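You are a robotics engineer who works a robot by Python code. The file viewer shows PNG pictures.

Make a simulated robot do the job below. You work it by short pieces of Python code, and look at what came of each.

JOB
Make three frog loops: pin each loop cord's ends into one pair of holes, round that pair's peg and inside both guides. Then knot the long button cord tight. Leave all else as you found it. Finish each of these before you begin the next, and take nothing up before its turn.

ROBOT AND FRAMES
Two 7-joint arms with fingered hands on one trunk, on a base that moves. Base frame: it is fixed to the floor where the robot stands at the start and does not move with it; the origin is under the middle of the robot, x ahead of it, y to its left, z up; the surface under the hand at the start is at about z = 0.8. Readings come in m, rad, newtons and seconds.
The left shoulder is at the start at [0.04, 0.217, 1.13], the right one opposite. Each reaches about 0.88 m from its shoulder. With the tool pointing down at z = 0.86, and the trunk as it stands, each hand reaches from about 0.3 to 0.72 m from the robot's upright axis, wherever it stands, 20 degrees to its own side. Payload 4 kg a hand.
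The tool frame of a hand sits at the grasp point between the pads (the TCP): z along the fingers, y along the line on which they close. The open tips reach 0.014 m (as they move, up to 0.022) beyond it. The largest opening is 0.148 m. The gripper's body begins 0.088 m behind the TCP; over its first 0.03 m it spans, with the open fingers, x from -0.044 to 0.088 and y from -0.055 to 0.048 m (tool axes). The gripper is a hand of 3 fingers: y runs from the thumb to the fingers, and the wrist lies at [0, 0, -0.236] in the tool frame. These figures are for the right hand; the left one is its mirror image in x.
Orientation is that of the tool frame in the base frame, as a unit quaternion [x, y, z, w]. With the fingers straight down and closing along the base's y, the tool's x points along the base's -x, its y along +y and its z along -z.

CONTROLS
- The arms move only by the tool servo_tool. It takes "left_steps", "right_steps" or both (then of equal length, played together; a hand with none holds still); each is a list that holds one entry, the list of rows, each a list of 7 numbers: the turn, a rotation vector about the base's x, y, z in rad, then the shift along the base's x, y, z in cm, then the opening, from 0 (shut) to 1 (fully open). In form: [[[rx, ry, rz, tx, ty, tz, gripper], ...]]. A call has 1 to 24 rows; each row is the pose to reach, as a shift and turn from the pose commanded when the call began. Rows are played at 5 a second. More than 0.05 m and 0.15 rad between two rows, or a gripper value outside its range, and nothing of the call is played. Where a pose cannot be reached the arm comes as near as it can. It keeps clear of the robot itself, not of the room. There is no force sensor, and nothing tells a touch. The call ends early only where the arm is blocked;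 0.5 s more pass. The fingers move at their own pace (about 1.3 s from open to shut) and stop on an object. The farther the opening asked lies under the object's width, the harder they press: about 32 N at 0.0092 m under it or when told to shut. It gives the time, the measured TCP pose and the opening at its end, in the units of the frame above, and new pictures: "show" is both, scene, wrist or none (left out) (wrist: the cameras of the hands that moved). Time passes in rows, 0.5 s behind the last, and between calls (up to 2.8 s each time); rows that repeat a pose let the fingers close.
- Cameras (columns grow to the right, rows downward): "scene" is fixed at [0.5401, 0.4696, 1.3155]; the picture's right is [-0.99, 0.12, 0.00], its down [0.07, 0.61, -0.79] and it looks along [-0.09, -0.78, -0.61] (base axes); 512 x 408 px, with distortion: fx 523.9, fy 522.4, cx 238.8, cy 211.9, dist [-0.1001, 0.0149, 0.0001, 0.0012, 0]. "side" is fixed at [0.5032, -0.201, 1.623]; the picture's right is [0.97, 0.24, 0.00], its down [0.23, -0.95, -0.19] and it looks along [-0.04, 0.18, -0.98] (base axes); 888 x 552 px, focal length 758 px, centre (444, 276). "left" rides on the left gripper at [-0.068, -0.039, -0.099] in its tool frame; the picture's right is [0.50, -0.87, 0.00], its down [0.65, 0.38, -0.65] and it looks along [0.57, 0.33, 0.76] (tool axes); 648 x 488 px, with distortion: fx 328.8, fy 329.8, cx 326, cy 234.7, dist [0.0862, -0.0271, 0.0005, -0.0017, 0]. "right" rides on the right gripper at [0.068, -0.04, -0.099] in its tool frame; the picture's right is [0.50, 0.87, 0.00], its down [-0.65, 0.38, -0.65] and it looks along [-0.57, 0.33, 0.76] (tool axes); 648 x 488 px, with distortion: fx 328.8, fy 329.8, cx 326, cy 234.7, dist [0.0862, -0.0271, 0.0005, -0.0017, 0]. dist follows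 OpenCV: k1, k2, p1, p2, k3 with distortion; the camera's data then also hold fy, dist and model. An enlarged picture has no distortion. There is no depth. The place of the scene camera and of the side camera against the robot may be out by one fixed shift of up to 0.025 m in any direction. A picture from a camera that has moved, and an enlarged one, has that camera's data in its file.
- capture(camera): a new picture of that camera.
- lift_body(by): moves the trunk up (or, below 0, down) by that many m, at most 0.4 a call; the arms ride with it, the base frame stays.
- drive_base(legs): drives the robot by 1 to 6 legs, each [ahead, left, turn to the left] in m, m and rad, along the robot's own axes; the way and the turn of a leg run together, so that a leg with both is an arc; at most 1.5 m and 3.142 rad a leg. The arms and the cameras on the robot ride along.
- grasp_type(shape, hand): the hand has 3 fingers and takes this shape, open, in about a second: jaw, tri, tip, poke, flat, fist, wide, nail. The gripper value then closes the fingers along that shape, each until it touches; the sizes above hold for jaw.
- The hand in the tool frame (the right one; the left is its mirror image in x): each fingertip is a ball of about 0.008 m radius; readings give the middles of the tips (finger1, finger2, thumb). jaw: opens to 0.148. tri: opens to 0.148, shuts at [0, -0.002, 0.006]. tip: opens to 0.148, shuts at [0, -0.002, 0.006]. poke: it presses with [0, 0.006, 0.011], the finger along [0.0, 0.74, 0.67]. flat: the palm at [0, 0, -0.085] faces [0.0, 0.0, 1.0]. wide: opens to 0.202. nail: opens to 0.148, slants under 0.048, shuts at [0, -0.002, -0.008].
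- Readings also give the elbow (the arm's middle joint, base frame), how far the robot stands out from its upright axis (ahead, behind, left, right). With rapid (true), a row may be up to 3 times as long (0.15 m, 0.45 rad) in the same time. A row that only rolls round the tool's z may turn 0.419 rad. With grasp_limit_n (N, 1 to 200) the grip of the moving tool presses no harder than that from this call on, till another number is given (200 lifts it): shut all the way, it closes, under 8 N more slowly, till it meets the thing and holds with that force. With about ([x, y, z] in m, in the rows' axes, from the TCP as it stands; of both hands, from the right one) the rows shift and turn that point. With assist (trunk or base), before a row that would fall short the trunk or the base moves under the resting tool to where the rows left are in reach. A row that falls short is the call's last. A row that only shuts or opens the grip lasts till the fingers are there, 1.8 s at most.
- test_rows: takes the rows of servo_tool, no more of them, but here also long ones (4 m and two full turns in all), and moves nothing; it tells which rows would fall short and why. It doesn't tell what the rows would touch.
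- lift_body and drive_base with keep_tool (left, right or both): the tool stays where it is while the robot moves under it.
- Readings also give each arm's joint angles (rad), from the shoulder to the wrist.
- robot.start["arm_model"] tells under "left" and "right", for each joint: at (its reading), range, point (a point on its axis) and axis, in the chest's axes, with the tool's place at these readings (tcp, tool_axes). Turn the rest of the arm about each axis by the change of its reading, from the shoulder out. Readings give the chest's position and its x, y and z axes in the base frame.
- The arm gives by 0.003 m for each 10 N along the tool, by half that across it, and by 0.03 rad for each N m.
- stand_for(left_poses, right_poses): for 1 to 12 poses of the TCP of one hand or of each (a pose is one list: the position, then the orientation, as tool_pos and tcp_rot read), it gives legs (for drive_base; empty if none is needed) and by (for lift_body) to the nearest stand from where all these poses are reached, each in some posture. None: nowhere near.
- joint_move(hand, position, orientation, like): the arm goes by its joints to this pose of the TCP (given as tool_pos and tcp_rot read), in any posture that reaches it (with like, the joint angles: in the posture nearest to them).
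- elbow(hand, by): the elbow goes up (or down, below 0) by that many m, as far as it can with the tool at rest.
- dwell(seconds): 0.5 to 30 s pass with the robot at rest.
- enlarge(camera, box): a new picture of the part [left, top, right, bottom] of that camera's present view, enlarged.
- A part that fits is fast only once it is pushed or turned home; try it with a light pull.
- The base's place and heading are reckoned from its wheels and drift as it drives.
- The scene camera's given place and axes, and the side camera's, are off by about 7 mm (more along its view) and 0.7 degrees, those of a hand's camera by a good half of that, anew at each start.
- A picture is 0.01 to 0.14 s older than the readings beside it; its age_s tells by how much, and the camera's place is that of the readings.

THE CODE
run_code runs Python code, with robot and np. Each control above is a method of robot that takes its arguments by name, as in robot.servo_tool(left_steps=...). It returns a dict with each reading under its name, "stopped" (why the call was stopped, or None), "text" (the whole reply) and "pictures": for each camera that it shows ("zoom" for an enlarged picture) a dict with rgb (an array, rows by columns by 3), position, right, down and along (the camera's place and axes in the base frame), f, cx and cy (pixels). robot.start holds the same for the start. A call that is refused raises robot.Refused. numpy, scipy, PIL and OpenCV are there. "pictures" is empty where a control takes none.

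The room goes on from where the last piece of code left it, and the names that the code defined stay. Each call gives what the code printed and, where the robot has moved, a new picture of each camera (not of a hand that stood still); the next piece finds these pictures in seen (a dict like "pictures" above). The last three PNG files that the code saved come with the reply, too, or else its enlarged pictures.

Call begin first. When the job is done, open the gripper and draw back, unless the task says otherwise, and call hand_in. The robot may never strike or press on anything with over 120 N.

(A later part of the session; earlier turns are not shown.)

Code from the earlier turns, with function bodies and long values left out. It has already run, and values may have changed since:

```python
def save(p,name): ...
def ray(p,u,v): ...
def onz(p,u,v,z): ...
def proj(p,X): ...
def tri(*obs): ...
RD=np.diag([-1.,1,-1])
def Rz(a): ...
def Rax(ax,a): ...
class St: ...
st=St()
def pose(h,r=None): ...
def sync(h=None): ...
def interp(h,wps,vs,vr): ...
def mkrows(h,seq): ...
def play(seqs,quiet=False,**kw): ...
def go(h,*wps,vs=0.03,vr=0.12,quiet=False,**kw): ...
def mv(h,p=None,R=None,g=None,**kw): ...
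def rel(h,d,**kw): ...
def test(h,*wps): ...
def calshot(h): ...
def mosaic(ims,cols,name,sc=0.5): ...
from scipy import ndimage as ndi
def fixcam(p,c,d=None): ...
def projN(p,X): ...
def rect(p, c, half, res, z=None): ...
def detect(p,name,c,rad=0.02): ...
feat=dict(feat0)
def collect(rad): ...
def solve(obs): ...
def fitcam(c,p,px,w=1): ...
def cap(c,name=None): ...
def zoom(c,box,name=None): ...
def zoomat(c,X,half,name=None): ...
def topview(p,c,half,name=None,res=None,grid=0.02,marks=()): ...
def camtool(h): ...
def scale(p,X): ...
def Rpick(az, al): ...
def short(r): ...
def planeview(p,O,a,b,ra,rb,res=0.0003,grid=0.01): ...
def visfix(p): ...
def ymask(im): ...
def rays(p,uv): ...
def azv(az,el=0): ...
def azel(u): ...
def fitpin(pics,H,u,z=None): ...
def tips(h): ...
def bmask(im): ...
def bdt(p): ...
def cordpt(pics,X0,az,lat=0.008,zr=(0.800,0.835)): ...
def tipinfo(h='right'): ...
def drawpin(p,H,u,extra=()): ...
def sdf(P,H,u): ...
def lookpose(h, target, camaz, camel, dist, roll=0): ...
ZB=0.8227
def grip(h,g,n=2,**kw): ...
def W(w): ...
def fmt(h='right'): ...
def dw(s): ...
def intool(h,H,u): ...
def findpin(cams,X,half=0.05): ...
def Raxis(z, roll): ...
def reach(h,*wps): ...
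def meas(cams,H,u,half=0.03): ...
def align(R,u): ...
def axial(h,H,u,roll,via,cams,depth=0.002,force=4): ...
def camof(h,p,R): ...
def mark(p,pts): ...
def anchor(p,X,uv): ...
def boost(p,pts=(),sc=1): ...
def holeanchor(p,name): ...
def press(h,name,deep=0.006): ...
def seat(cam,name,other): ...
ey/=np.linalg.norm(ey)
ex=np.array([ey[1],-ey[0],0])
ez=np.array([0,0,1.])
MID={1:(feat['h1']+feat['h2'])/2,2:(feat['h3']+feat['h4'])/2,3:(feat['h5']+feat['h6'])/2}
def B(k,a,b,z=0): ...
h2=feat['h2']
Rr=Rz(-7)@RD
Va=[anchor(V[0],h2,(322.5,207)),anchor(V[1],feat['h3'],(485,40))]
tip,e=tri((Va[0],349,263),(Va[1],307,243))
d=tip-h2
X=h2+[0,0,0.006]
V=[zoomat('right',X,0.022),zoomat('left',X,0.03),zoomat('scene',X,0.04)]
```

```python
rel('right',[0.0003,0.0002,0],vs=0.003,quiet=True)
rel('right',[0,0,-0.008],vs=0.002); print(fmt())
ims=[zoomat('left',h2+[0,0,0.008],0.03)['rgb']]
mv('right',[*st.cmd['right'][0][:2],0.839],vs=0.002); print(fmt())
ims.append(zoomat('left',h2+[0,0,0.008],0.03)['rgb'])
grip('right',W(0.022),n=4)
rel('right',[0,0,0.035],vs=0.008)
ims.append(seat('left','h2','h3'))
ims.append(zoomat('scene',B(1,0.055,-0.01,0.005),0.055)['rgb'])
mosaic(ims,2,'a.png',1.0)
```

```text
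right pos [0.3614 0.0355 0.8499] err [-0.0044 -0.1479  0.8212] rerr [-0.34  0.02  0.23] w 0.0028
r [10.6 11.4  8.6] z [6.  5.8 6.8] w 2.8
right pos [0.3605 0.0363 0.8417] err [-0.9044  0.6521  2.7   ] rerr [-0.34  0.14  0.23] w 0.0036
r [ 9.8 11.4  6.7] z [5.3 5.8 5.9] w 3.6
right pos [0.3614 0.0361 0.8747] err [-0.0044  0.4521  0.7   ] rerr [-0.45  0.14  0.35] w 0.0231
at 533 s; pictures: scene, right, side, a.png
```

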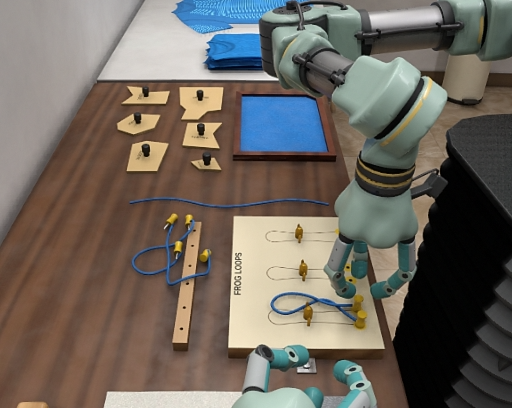

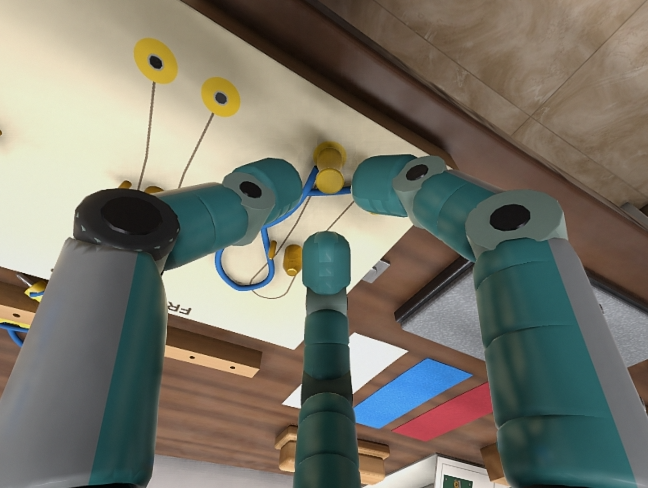

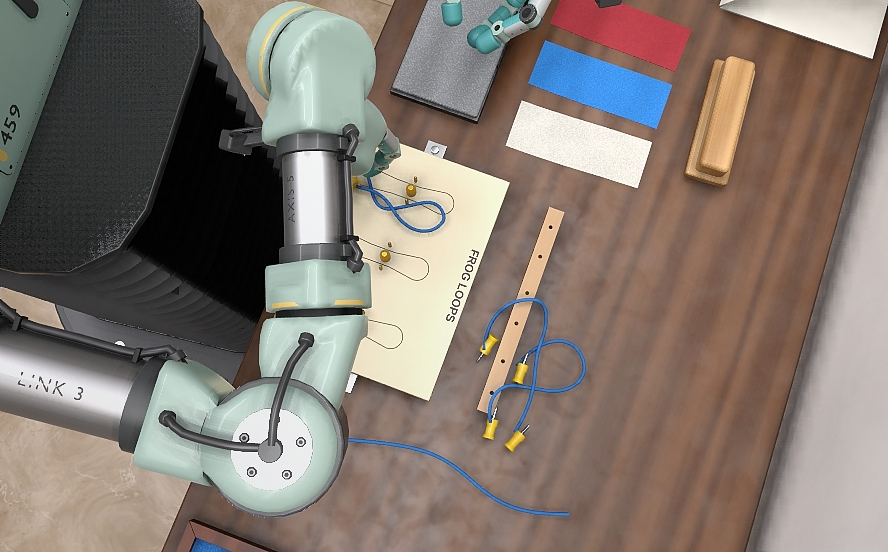

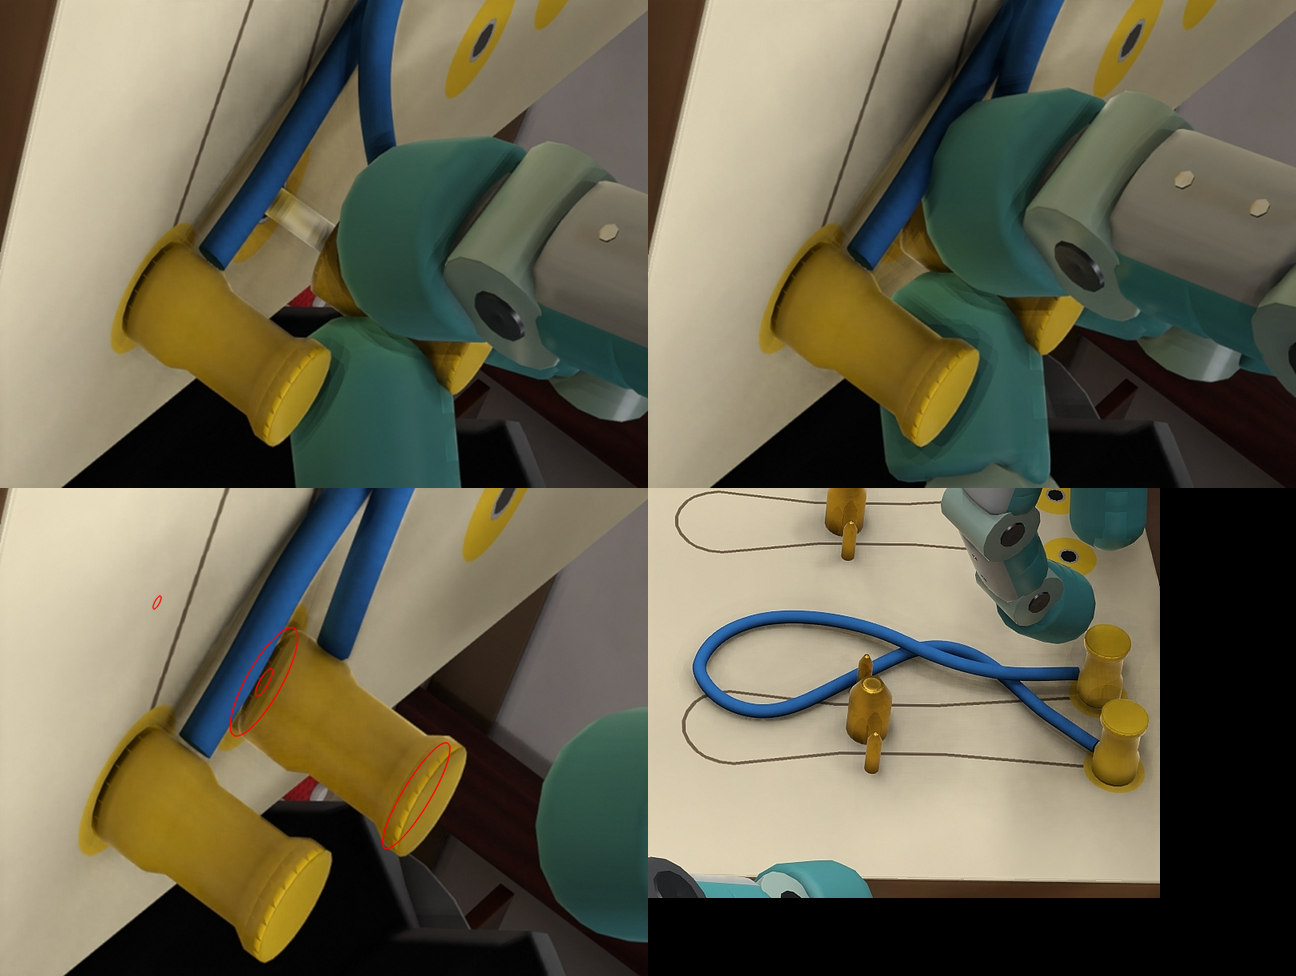

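```python
press('right','h2')
a=seat('left','h2','h3')
go('right',([0.37,0.0,0.95],None,W(0.03)),([0.40,-0.27,1.0],Rz(30)@RD),quiet=True)
go('left',([0.46,0.22,0.98],None),([0.40,0.30,1.0],Rz(20)@RD),quiet=True)
def trace(p,start,az,z,maxlen=0.4,step=0.002,stop=None):
    c=np.array([start[0],start[1],z]); res=0.0004
    im,XX,YY=rect(p,c,0.25,res); m=bmask(im); dt=ndi.gaussian_filter(ndi.distance_transform_edt(m)-ndi.distance_transform_edt(~m),1.0)*res
    dt=np.minimum(dt,0.0016)
    val=lambda P: ndi.map_coordinates(dt,[(YY[0,0]-P[...,1])/res,(P[...,0]-XX[0,0])/res],order=1,cval=-0.01)
    P=np.array(start[:2],float); a=np.radians(az); n=np.array([-np.sin(a),np.cos(a)]); L=np.arange(-0.003,0.003,0.0002)
    P=P+n*L[np.argmax(val(P+L[:,None]*n)-abs(L)*0.01)]; out=[P.copy()]; kap=0
    while len(out)*step<maxlen:
        best=None
        for da in np.radians(np.arange(-24,25,3)):
            for k in np.radians(np.arange(-12,13,4)):
                A=a+da+k*np.arange(4); Q=P+np.cumsum(np.c_[np.cos(A),np.sin(A)]*step,0); v=val(Q)
                s=(np.maximum(v,-0.0005)*[1,0.9,0.7,0.5]).sum()-0.0012*abs(da-kap*0.7)-0.0008*abs(k-kap)
                if best is None or s>best[0]: best=(s,da,Q[0],v[0])
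        if best[3]<0.0003: break
        a+=best[1]; kap=0.6*kap+0.4*best[1]; P=best[2]; out.append(P.copy())
        if stop is not None and len(out)>20 and np.linalg.norm(P-stop[:2])<0.003: break
    return np.array(out)
p=zoomat('side',B(1,0.06,-0.01),0.06)
im=topview(p,B(1,0.06,-0.01,0.0025),(0.08,0.05),res=0.0002,grid=0.01)
mosaic([a,im],2,'a.png',1)
```

```text
right pos [0.3619 0.0386 0.8579] err [-0.0496  0.0565  6.9   ] rerr [-0.34  0.14  0.23] w 0.0
r [7.3 8.3 6.5] z [7.5 7.5 7.1] w 0.0
at 547 s; pictures: scene, right, left, side, a.png
```

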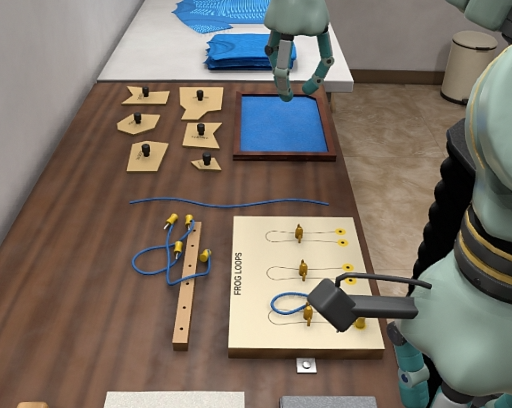

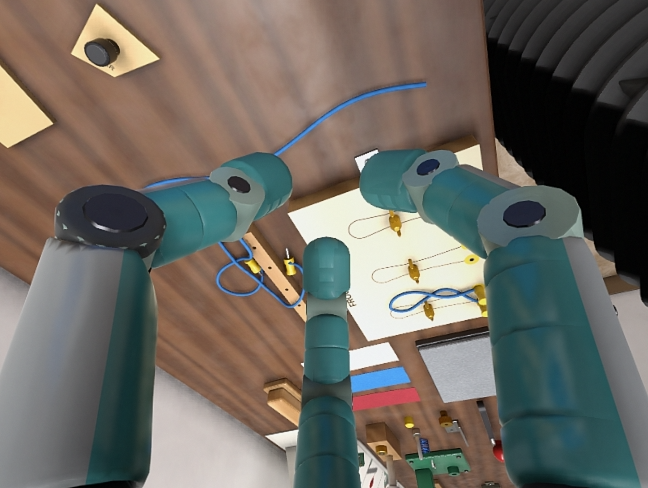

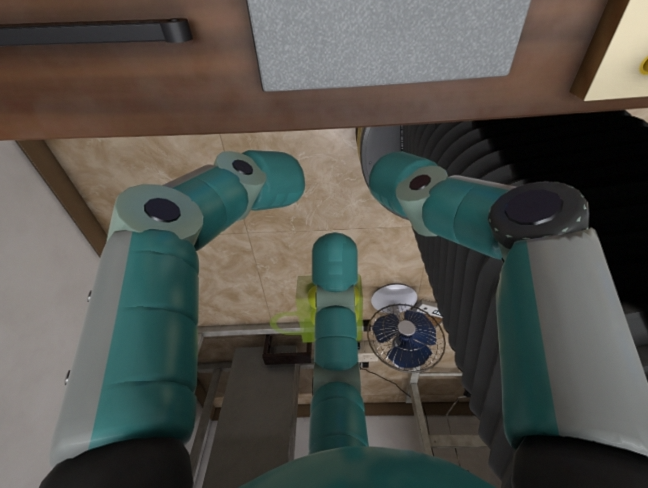

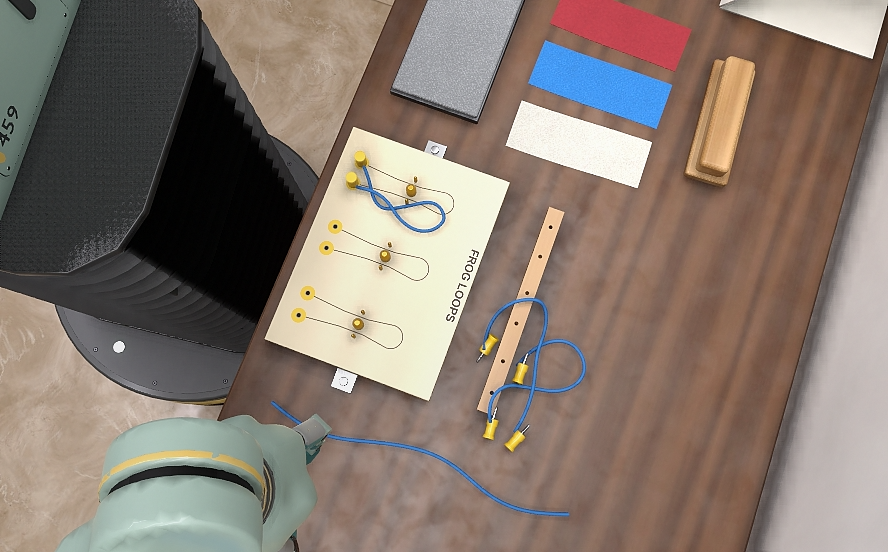

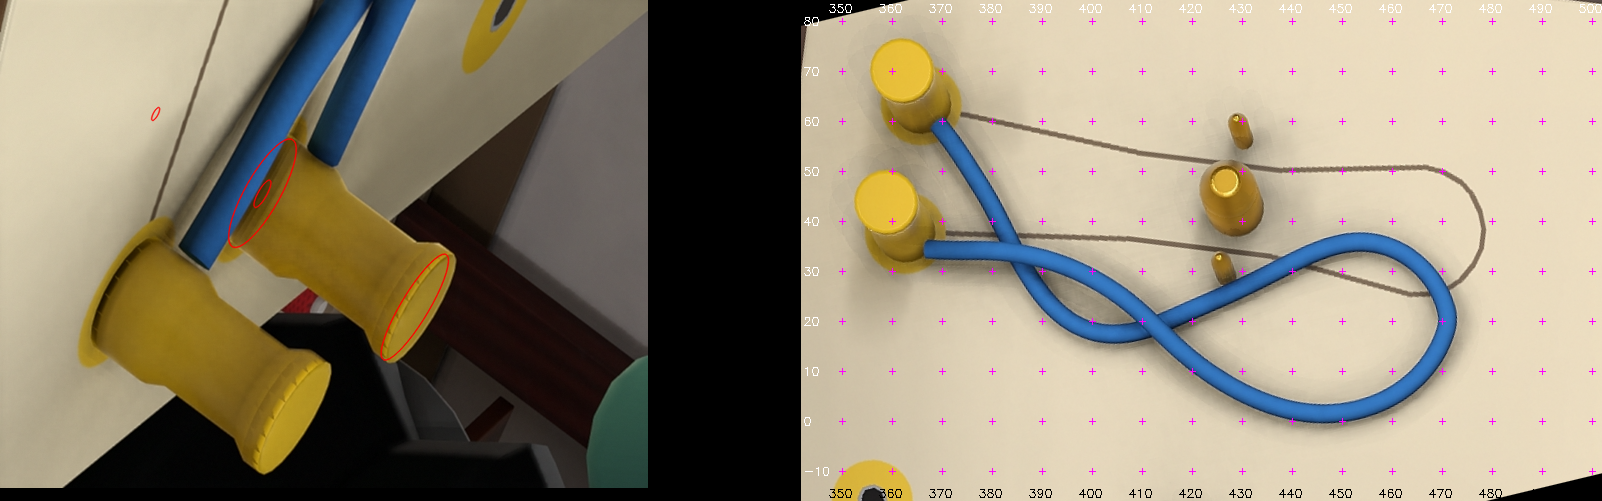

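```python
T=trace(p,(0.3705,0.0578),-55,ZB+0.0025,stop=np.array([0.368,0.0345]))
L=len(T)*0.002; i=len(T)//2; tan=T[i+2]-T[i-2]; print(L,T[-1],T[i],np.degrees(np.arctan2(tan[1],tan[0])))
def pinch(h,P,zs,yaw,force=3,press=0.0007,w0=0.016,app=0.04,n=8):
    mv(h,[P[0],P[1],zs+0.0145+app],Rz(yaw)@RD,g=W(w0),quiet=True,grasp_limit_n=force)
    mv(h,[P[0],P[1],zs+0.0145+0.006],vs=0.012,quiet=True)
    mv(h,[P[0],P[1],zs+0.0145-press],vs=0.003)
    a=zoomat(h,[P[0],P[1],zs+0.003],0.03)
    grip(h,0,n=n,grasp_limit_n=force); print(fmt(h))
    return a
P=T[i]; azn=np.degrees(np.arctan2(tan[1],tan[0]))-90   # inward normal
print('inward',azn%360)
mv('left',[0.33,0.33,1.0],RD,quiet=True)
a=pinch('right',P,ZB,(azn%360)-150)
b=zoomat('scene',[*P,ZB+0.005],0.04)
rel('right',[0,0,0.012],vs=0.004); print(fmt())
c=zoomat('scene',[*P,ZB+0.005],0.04)
mosaic([a['rgb'],b['rgb'],c['rgb']],3,'a.png',1)
```

```text
0.256 [0.3698 0.0342] [0.4696 0.0259] -63.99999999999984
inward 206.00000000000017
right pos [0.4691 0.0263 0.8375] err [-0.4512  0.3969  1.    ] rerr [-0.26 -0.01  0.21] w 0.0146
r [6.4 6.8 4.9] z [7.9 8.1 8. ] w 0.0
right pos [0.4699 0.0263 0.8477] err [ 0.3488  0.3969 -0.8   ] rerr [-0.3  -0.16  0.05] w 0.0
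r [7.3 6.5 6. ] z [5.9 6.9 7.2] w 0.0
at 558 s; pictures: scene, right, left, side, a.png
```

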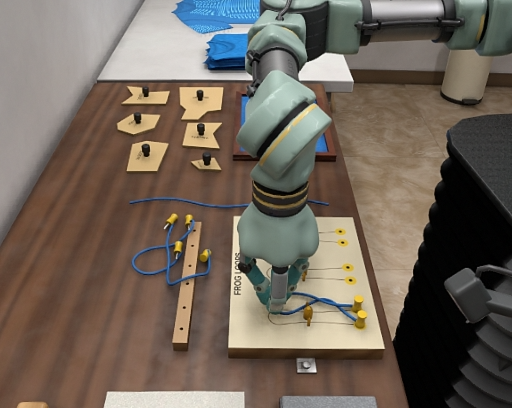

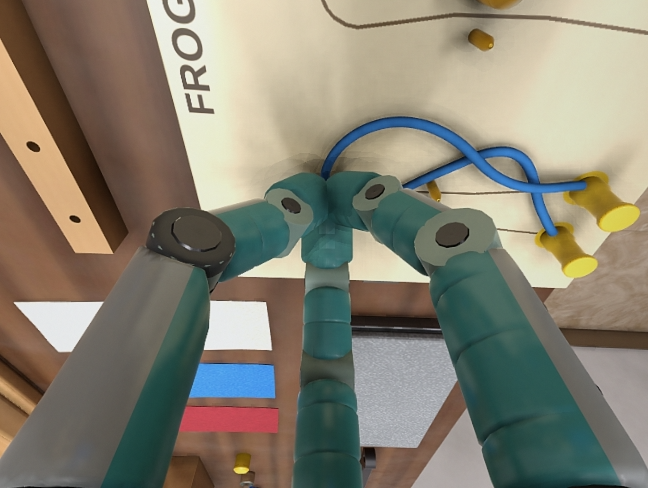

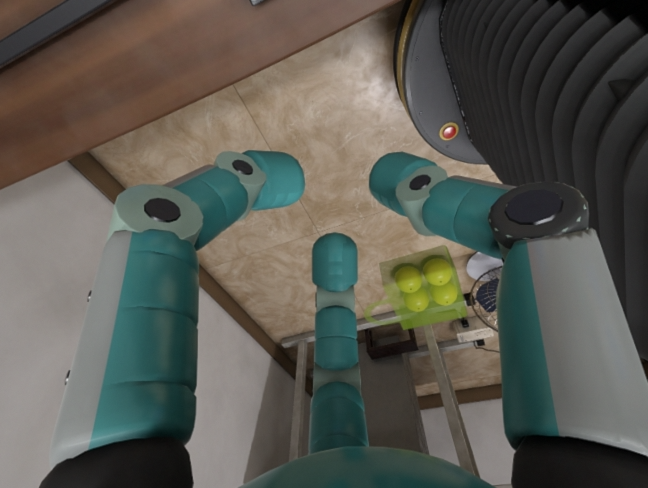

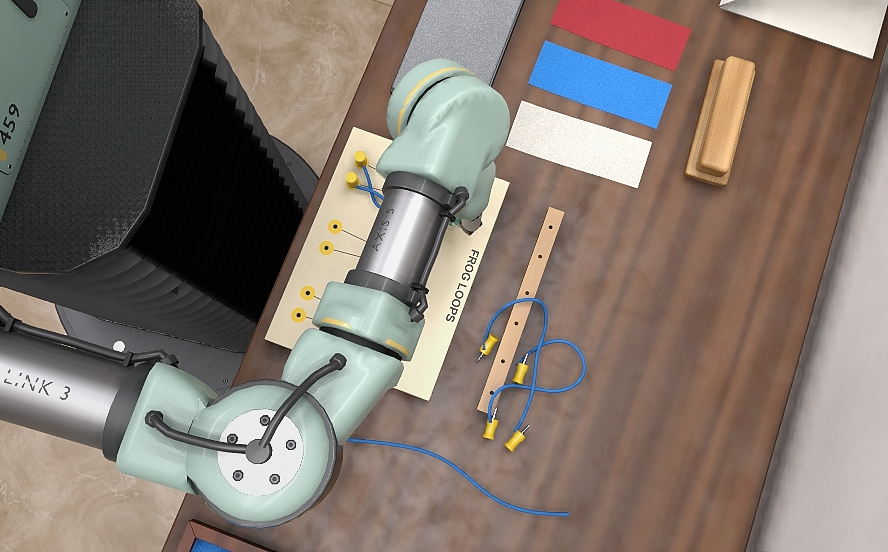

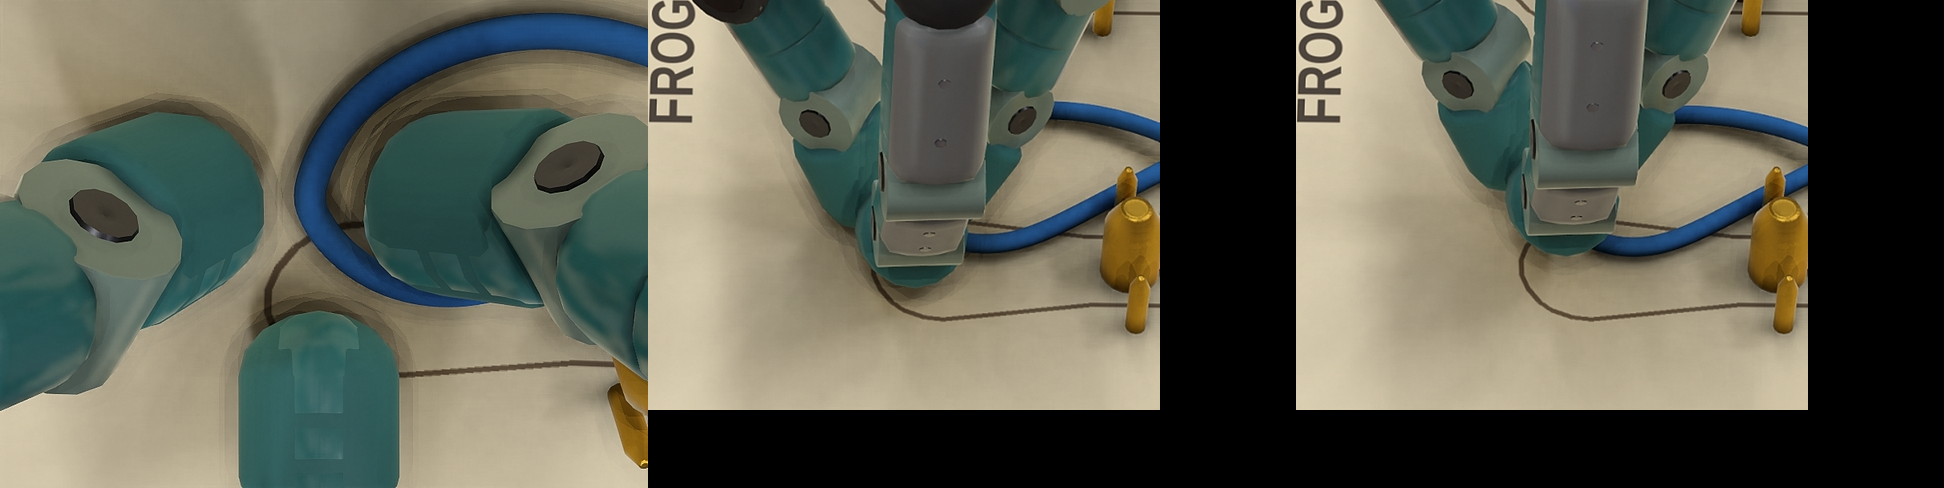

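```python
def shape(h,s):
    st.r=robot.grasp_type(shape=s,hand=h); st.g[h]=1.0
def cordz(h,P,az,zs,half=0.03):
    # height of the cord 18 mm either side of the hand, from the hand camera and the scene camera
    return zoomat(h,[P[0],P[1],zs+0.008],half),zoomat('scene',[P[0],P[1],zs+0.008],0.04)
yaw=(azn%360)-150
ims=[]
grip('right',W(0.016),n=3)
a=pinch('right',P,ZB,yaw,force=200,press=0.0,n=5,app=0.015)
rel('right',[0,0,0.02],vs=0.005); print(fmt()); ims+=[x['rgb'] for x in cordz('right',P,0,ZB,0.045)]
grip('right',W(0.02),n=3); rel('right',[0,0,0.04])
shape('right','nail'); grip('right',W(0.016),n=8,grasp_limit_n=5); print(fmt())
mv('right',[P[0],P[1],ZB+0.012],vs=0.01)
for z in (0.006,0.004,0.003,0.002):
    mv('right',[P[0],P[1],ZB+z],vs=0.002)
ims.append(zoomat('scene',[P[0],P[1],ZB+0.008],0.04)['rgb'])
grip('right',0,n=8,grasp_limit_n=5); print(fmt())
ims.append(zoomat('scene',[P[0],P[1],ZB+0.008],0.04)['rgb'])
rel('right',[0,0,0.02],vs=0.006); print(fmt()); ims+=[x['rgb'] for x in cordz('right',P,0,ZB,0.045)]
mosaic(ims,3,'a.png',0.9)
```

```text
right pos [0.47   0.0265 0.8366] err [ 0.4488  0.5969 -0.6   ] rerr [-0.3  -0.16  0.05] w 0.0172
r [6.1 6.5 2.6] z [7.3 6.7 6.3] w 0.1
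right pos [0.4701 0.026  0.8572] err [0.5488 0.0969 0.    ] rerr [-0.3  -0.16  0.05] w 0.0001
r [4.5 6.5 2.6] z [7.4 6.7 6.3] w 0.1
right pos [0.4701 0.025  0.8962] err [ 0.5488 -0.9031 -1.    ] rerr [-0.2  -0.11 -0.05] w 0.0206
r [16.  15.3 16.3] z [-7.8 -8.1 -8.1] w 15.4
right pos [0.4697 0.0261 0.8338] err [ 0.1488  0.1969 -0.9   ] rerr [-0.26 -0.01 -0.05] w 0.0154
right pos [0.4693 0.0261 0.8282] err [-0.2512  0.1969 -0.5   ] rerr [-0.36 -0.06  0.1 ] w 0.0154
right pos [0.47   0.0252 0.8267] err [ 0.4488 -0.7031  0.    ] rerr [-0.36 -0.06  0.1 ] w 0.0154
right pos [0.4696 0.026  0.8266] err [0.0488 0.0969 0.9   ] rerr [-0.26 -0.01  0.1 ] w 0.0154
right pos [0.468  0.0262 0.8241] err [-1.5512  0.2969 -0.6   ] rerr [-0.26 -0.01  0.1 ] w 0.0154
r [8.2 6.5 5.3] z [-5.6 -5.8 -5.5] w 0.3
right pos [0.4684 0.026  0.8442] err [-1.1512  0.0969 -0.5   ] rerr [-0.26 -0.01  0.1 ] w 0.0003
r [6.6 5.7 6. ] z [-7.3 -6.6 -6.5] w 0.3
at 584 s; pictures: scene, right, side, a.png
```

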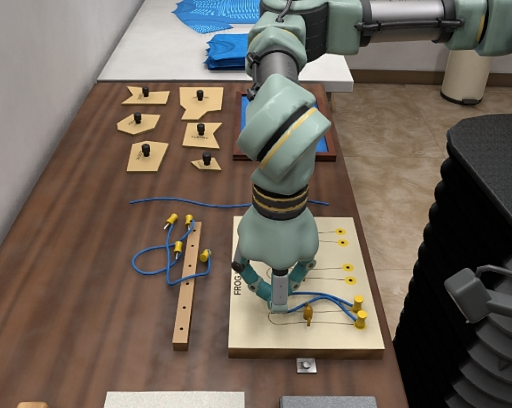

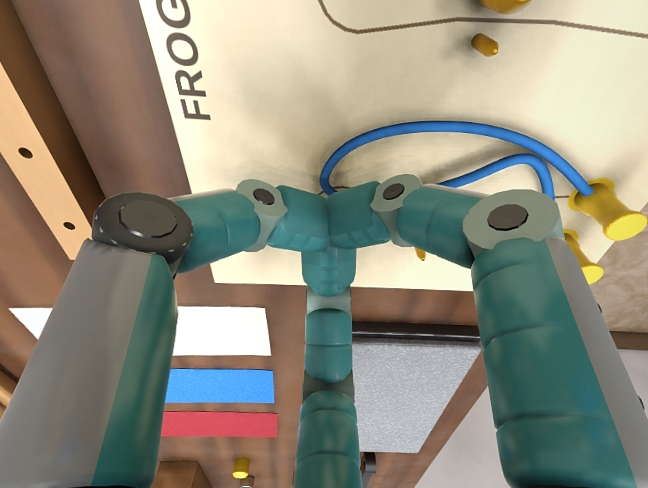

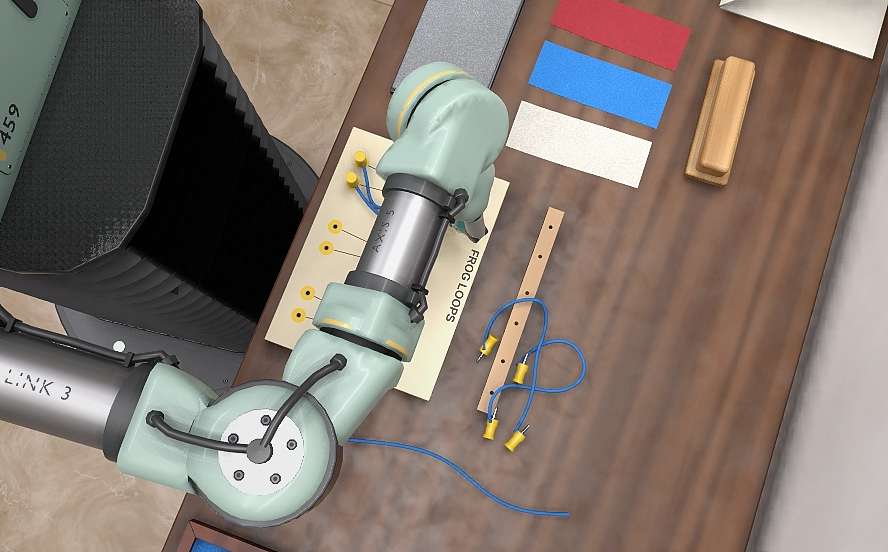

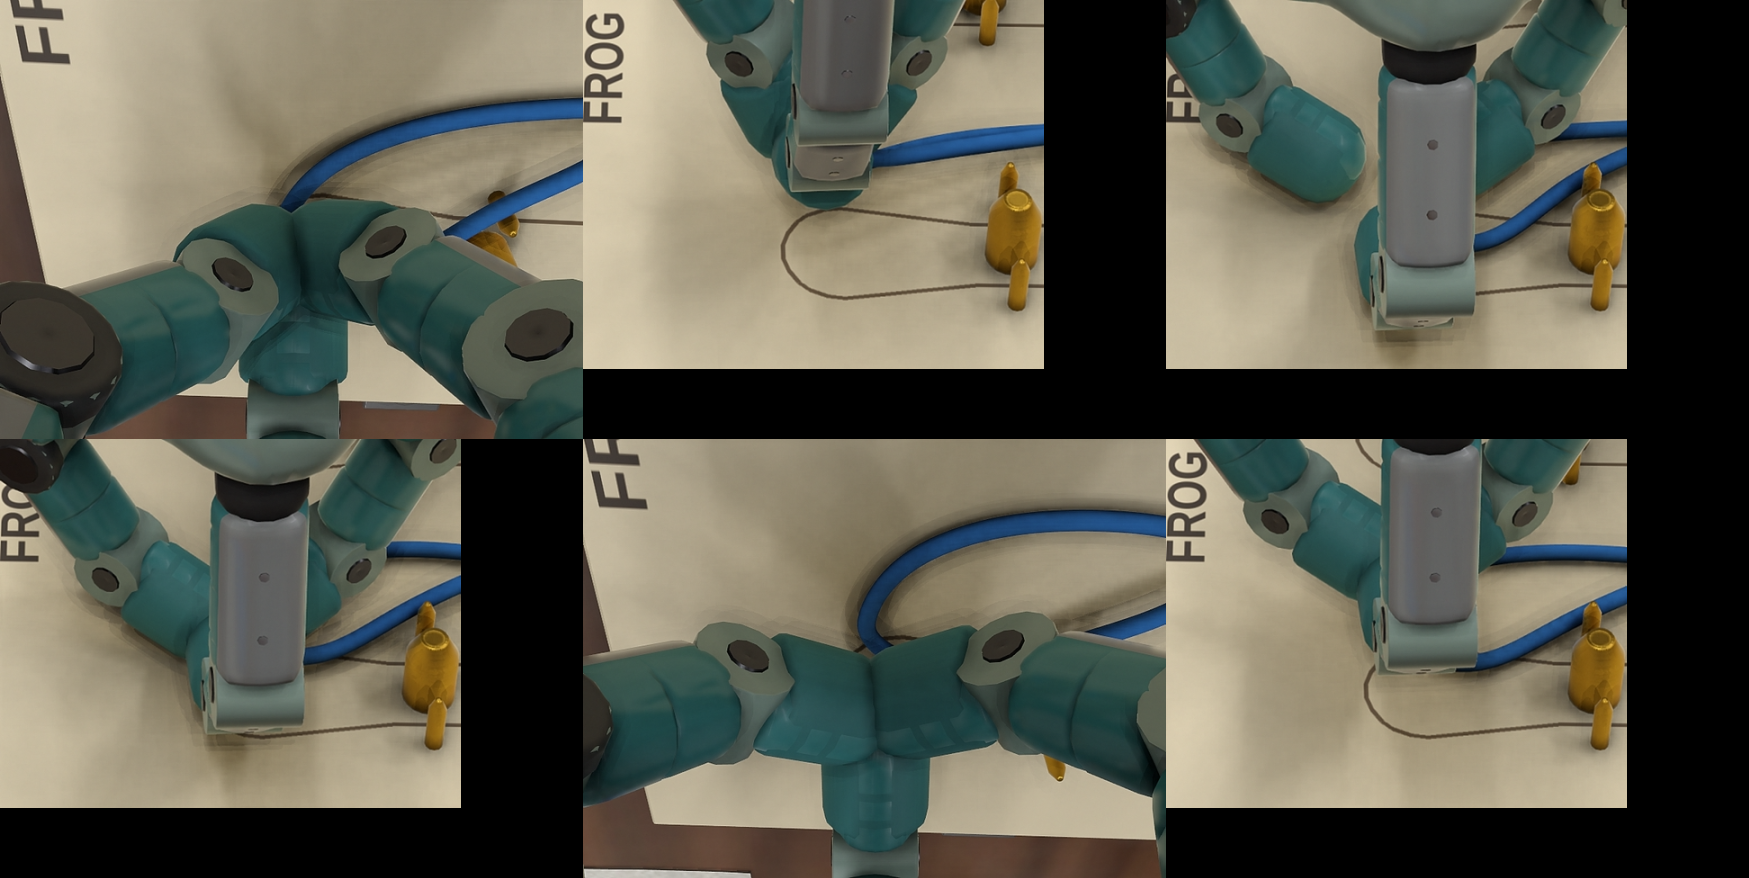

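```python
rel('right',[0,0,0.04],quiet=True); shape('right','jaw'); grip('right',W(0.03),n=2)
go('right',([0.45,-0.25,0.98],None),quiet=True)
def loopmid(k,z=ZB+0.0025,az0=None,st0=None):
    p=zoomat('side',B(k,0.06,-0.005),0.06); a=feat['h%d'%(2*k-1)]; b=feat['h%d'%(2*k)]
    im,XX,YY=rect(p,a+[0,0,0.003],0.012,0.0002); m=bmask(im); rr=np.hypot(XX-a[0],YY-a[1]); k1=m&(rr>0.0095)&(rr<0.0115)
    s0=np.array([XX[k1].mean(),YY[k1].mean()]) if st0 is None else np.array(st0)
    az0=np.degrees(np.arctan2(s0[1]-a[1],s0[0]-a[0])) if az0 is None else az0
    T=trace(p,s0,az0,z); 
    d=np.linalg.norm(T-b[:2],axis=1); j=np.nonzero((d<0.0115)&(np.arange(len(T))>100))[0]; T=T[:j[0]+1] if len(j) else T
    i=len(T)//2; tan=T[i+2]-T[i-2]; azn=(np.degrees(np.arctan2(tan[1],tan[0]))-90)%360
    print('len',len(T)*0.002,'end',T[-1],'mid',T[i],'inward',azn)
    im=topview(p,B(k,0.06,-0.005,0.0025),(0.085,0.055),res=0.00025,grid=0.01,marks=[tuple(t)+(0.0003,) for t in T[::2]]+[tuple(T[i])+(0.003,)])
    return T,T[i],azn,im
T,P,azn,im=loopmid(1)
assert 0.235<len(T)*0.002<0.265
a=pinch('right',P,ZB,azn-150,force=200,press=0.0,n=5)
rel('right',[0,0,0.02],vs=0.005)
go('right',(B(1,0.098,-0.012,0.06),Rz(23)@RD),(B(1,0.108,0.0,0.06),None),vs=0.008); print(fmt())
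mosaic([im,zoomat('scene',B(1,0.06,0,0.02),0.06)['rgb'],zoomat('right',B(1,0.06,0,0.015),0.06)['rgb']],3,'a.png',1)
```

```text
len 0.252 end [0.3692 0.0321] mid [0.4691 0.0261] inward 213.84240396171748
right pos [0.47   0.0271 0.8375] err [0.8756 0.9937 0.3   ] rerr [-0.19 -0.12  0.17] w 0.0154
r [4.2 5.9 3.1] z [8.  6.3 6.3] w 0.0
right pos [0.4685 0.0271 0.8559] err [-0.6244  0.9937 -1.3   ] rerr [-0.19 -0.12  0.17] w 0.0
right pos [0.4706 0.0382 0.8818] err [-0.1309 -0.0446 -0.9404] rerr [-0.38  0.16 -0.04] w 0.0
r [4.2 5.9 3.1] z [8.  6.3 6.3] w 0.0
at 604 s; pictures: scene, right, side
```

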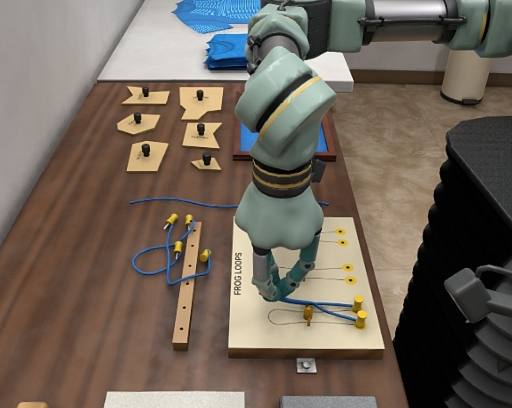

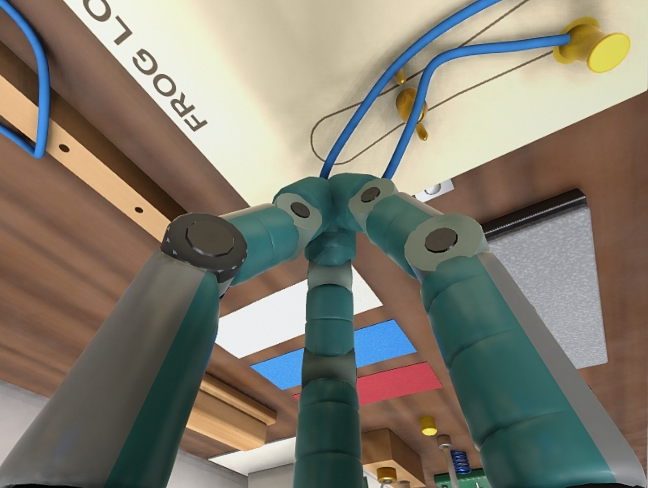

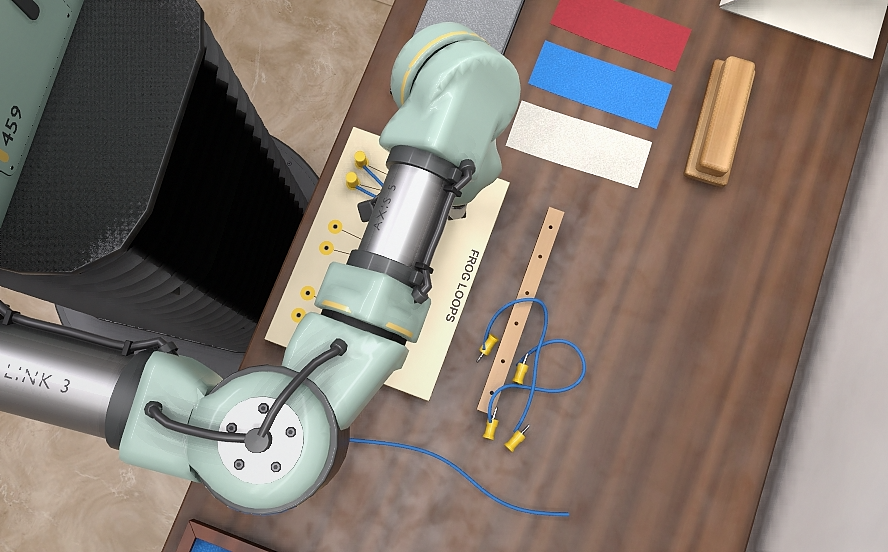

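```python
import itertools; _n=itertools.count()
def out(ims,cols=None,sc=1.0):
    ims=[i['rgb'] if isinstance(i,dict) else i for i in ims]
    mosaic(ims,cols or len(ims),'v%d.png'%next(_n),sc)
go('left',([0.42,0.22,0.98],Rz(30)@RD,1.0),quiet=True)
pl,Rl=lookpose('left',B(1,0.06,0,0.02),75,35,0.27); print(pl,reach('left',(pl,Rl)))
mv('left',pl,Rl)
go('right',(B(1,0.110,0.0,0.074),None),vs=0.004); print(fmt())
out([zoomat('left',B(1,0.06,0,0.025),0.06),zoomat('right',B(1,0.06,0,0.015),0.06)])
```

```text
[0.4537 0.1606 0.9209] ok
left pos [0.453  0.1597 0.9215] err [-0.6512 -0.8912  0.5563] rerr [0.32 0.21 0.01] w 0.1466
right pos [0.4727 0.0388 0.8956] err [-0.016   0.7992 -1.1404] rerr [-0.38  0.16  0.18] w 0.0
r [4.2 5.9 3.1] z [8.  6.3 6.3] w 0.0
at 613 s; pictures: scene, right, left, side, v0.png
```

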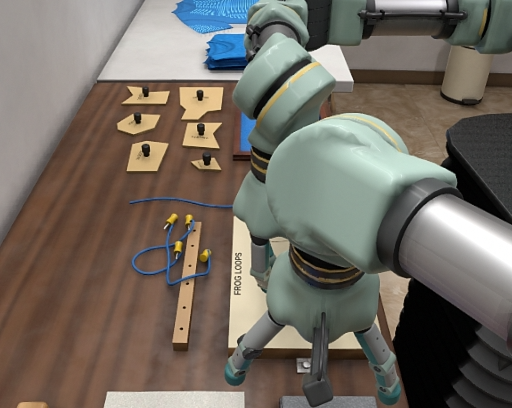

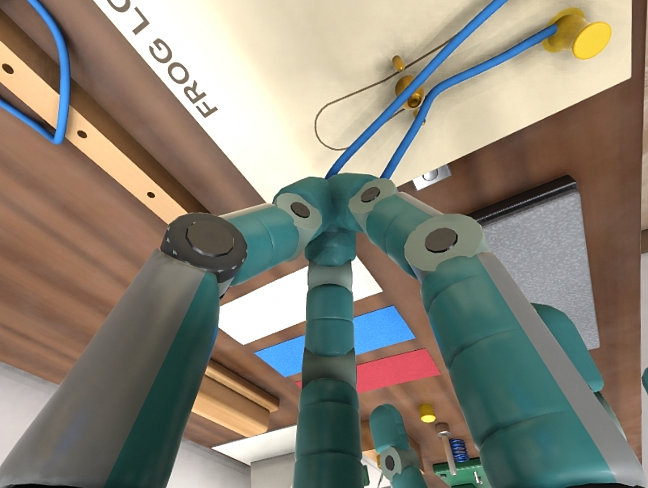

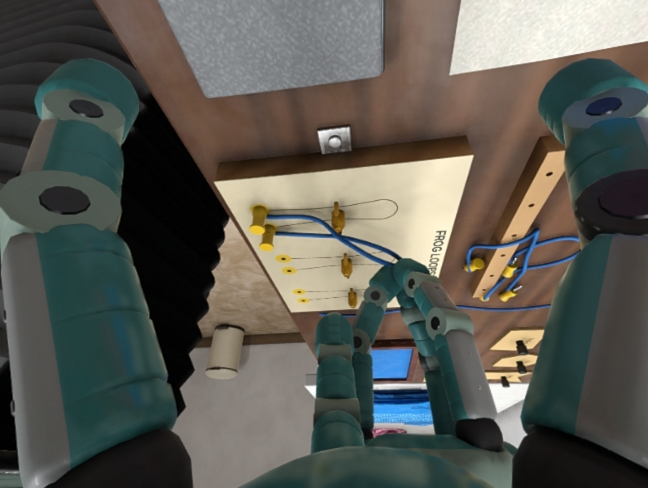

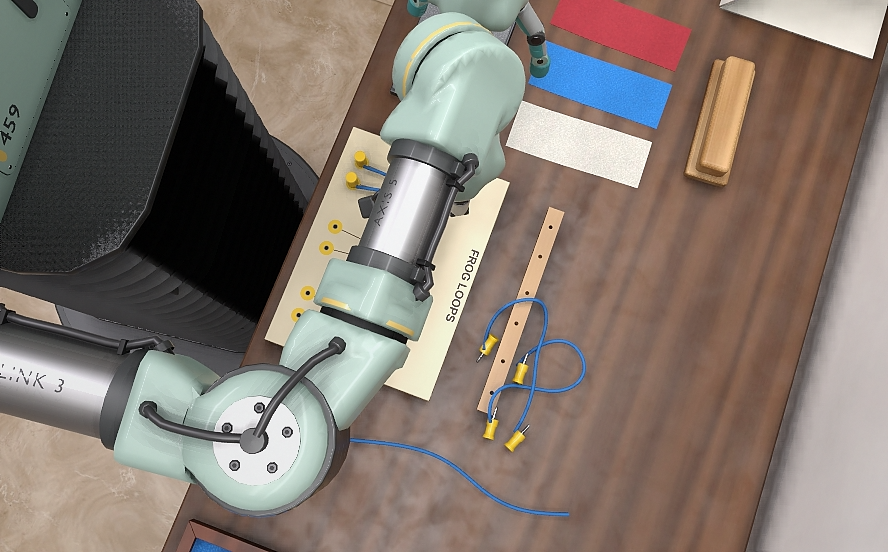

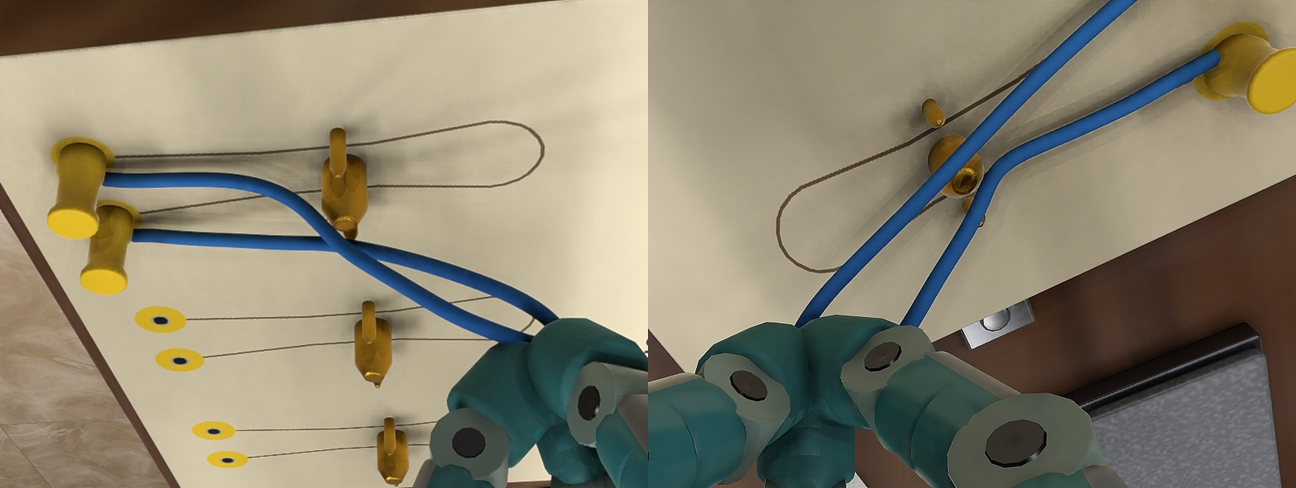

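```python
def legs(k,a=0.0653,zr=(0.0,0.05)):
    ps=[zoomat('left',B(k,0.06,0,0.02),0.055),zoomat('right',B(k,0.06,0,0.015),0.055)]
    Lb,Z=np.meshgrid(np.arange(-0.025,0.025,0.00025),np.arange(zr[0],zr[1],0.00025))
    Pn=MID[k]+a*ex+Lb.reshape(-1,1)*ey+Z.reshape(-1,1)*ez
    sc=np.min([ndi.map_coordinates(bdt(p),projN(p,Pn).T[::-1],order=1,cval=-50)*scale(p,Pn.mean(0)) for p in ps],0).reshape(Lb.shape)
    mx=(sc==ndi.maximum_filter(sc,size=15))&(sc>0.001)
    print('a',a,[(round(float(b)*1000,1),round(float(z)*1000,1),round(float(s)*1000,1)) for b,z,s in zip(Lb[mx],Z[mx],sc[mx])])
    return ps
ims=[]
for a in (0.115,0.119):
    go('right',(B(1,a,0.0,0.074),None),vs=0.002); print(fmt()); ims+=legs(1)
out(ims,2)
```

```text
right pos [0.4781 0.0381 0.8959] err [ 0.4213  0.7087 -0.8404] rerr [-0.27  0.18 -0.04] w 0.0
r [4.2 5.9 3.1] z [8.  6.3 6.3] w 0.0
a 0.0653 [(-6.5, 26.5, 1.8), (4.5, 33.2, 1.7)]
right pos [0.4805 0.0366 0.8958] err [-1.1489 -0.3037 -0.9404] rerr [-0.16  0.2   0.07] w 0.0
r [4.2 5.9 3.1] z [8.  6.3 6.3] w 0.0
a 0.0653 [(-6.2, 28.8, 1.8), (6.8, 37.8, 1.8)]
at 619 s; pictures: scene, right, side, v1.png
```

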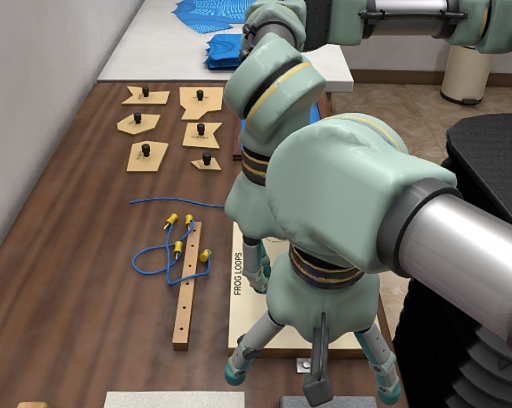

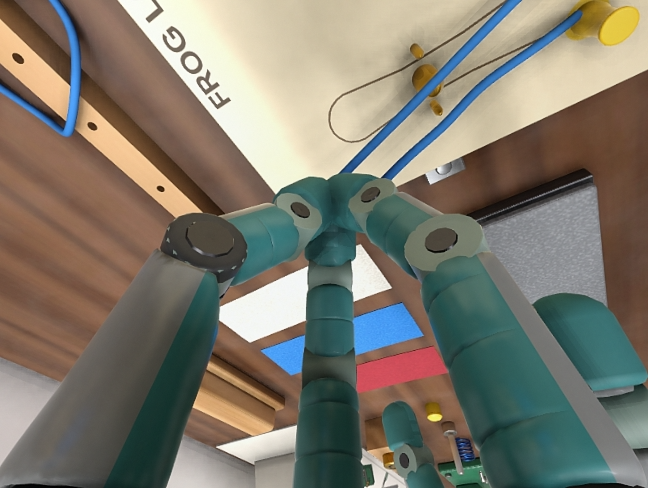

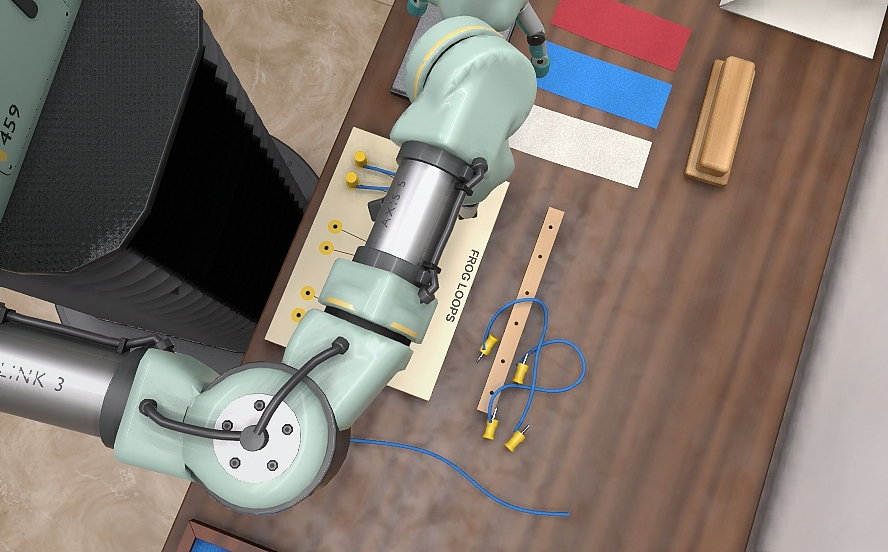

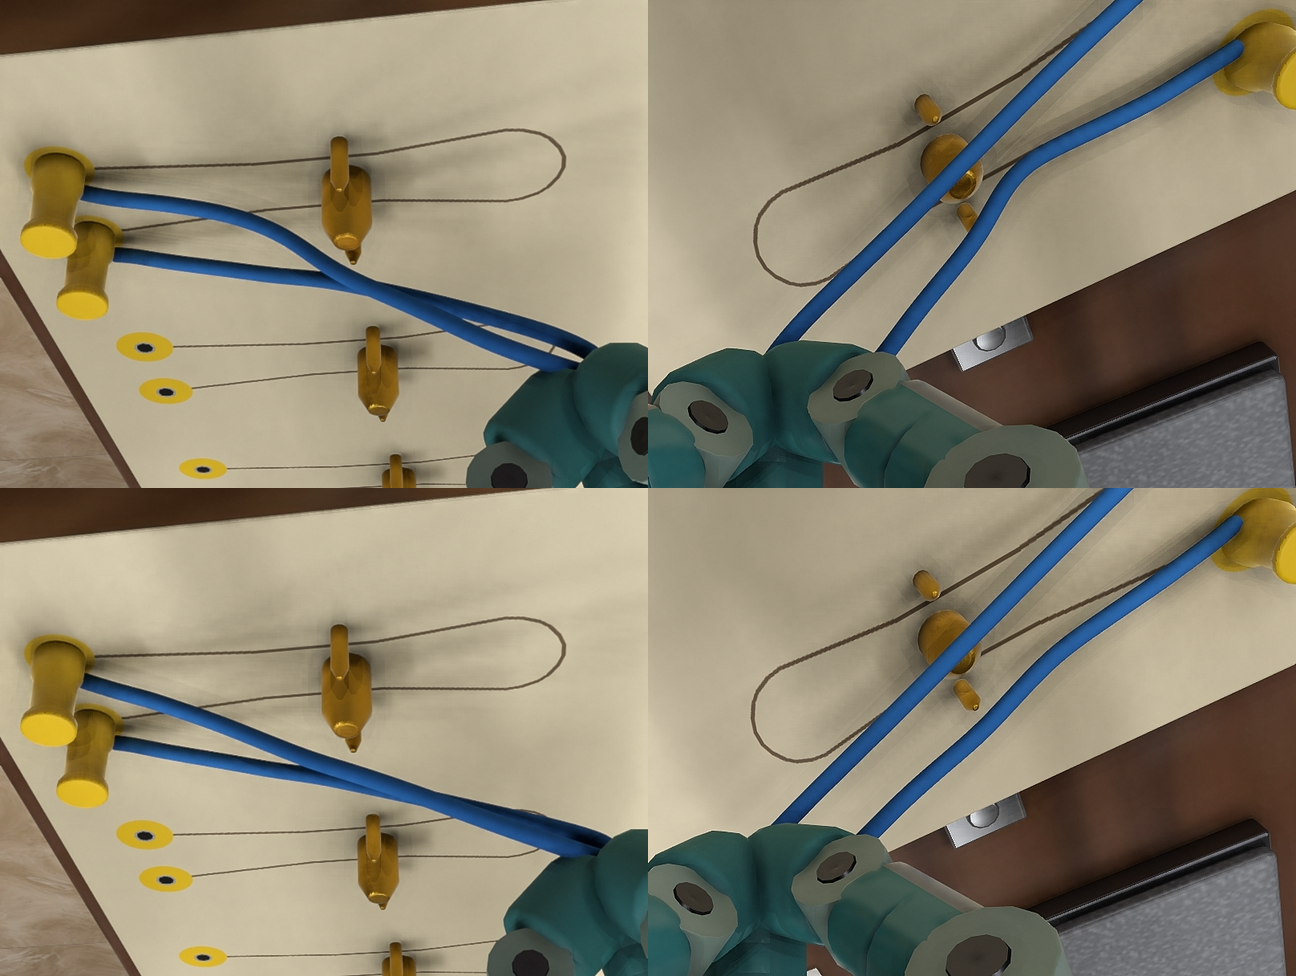

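```python
def arc(k,Rr,zs,b=0.0): return [(B(k,0.005+np.sqrt(Rr**2-(z-0.018)**2),b,z),None) for z in zs]
go('right',*arc(1,0.127,[0.065,0.055,0.045,0.037]),vs=0.003); ims=legs(1)
go('right',*arc(1,0.1265,[0.03,0.022,0.016]),vs=0.002); ims+=legs(1)
out(ims,2)
```

```text
right pos [0.4947 0.0363 0.8598] err [1.5667 0.8067 0.0596] rerr [-0.16  0.2   0.07] w 0.0
a 0.0653 [(-6.7, 4.0, 1.4), (6.0, 13.0, 1.1)]
right pos [0.4938 0.0351 0.8407] err [-0.24   -0.2819  1.9596] rerr [-0.14  0.09  0.07] w 0.0
a 0.0653 []
at 629 s; pictures: scene, right, side, v2.png
```

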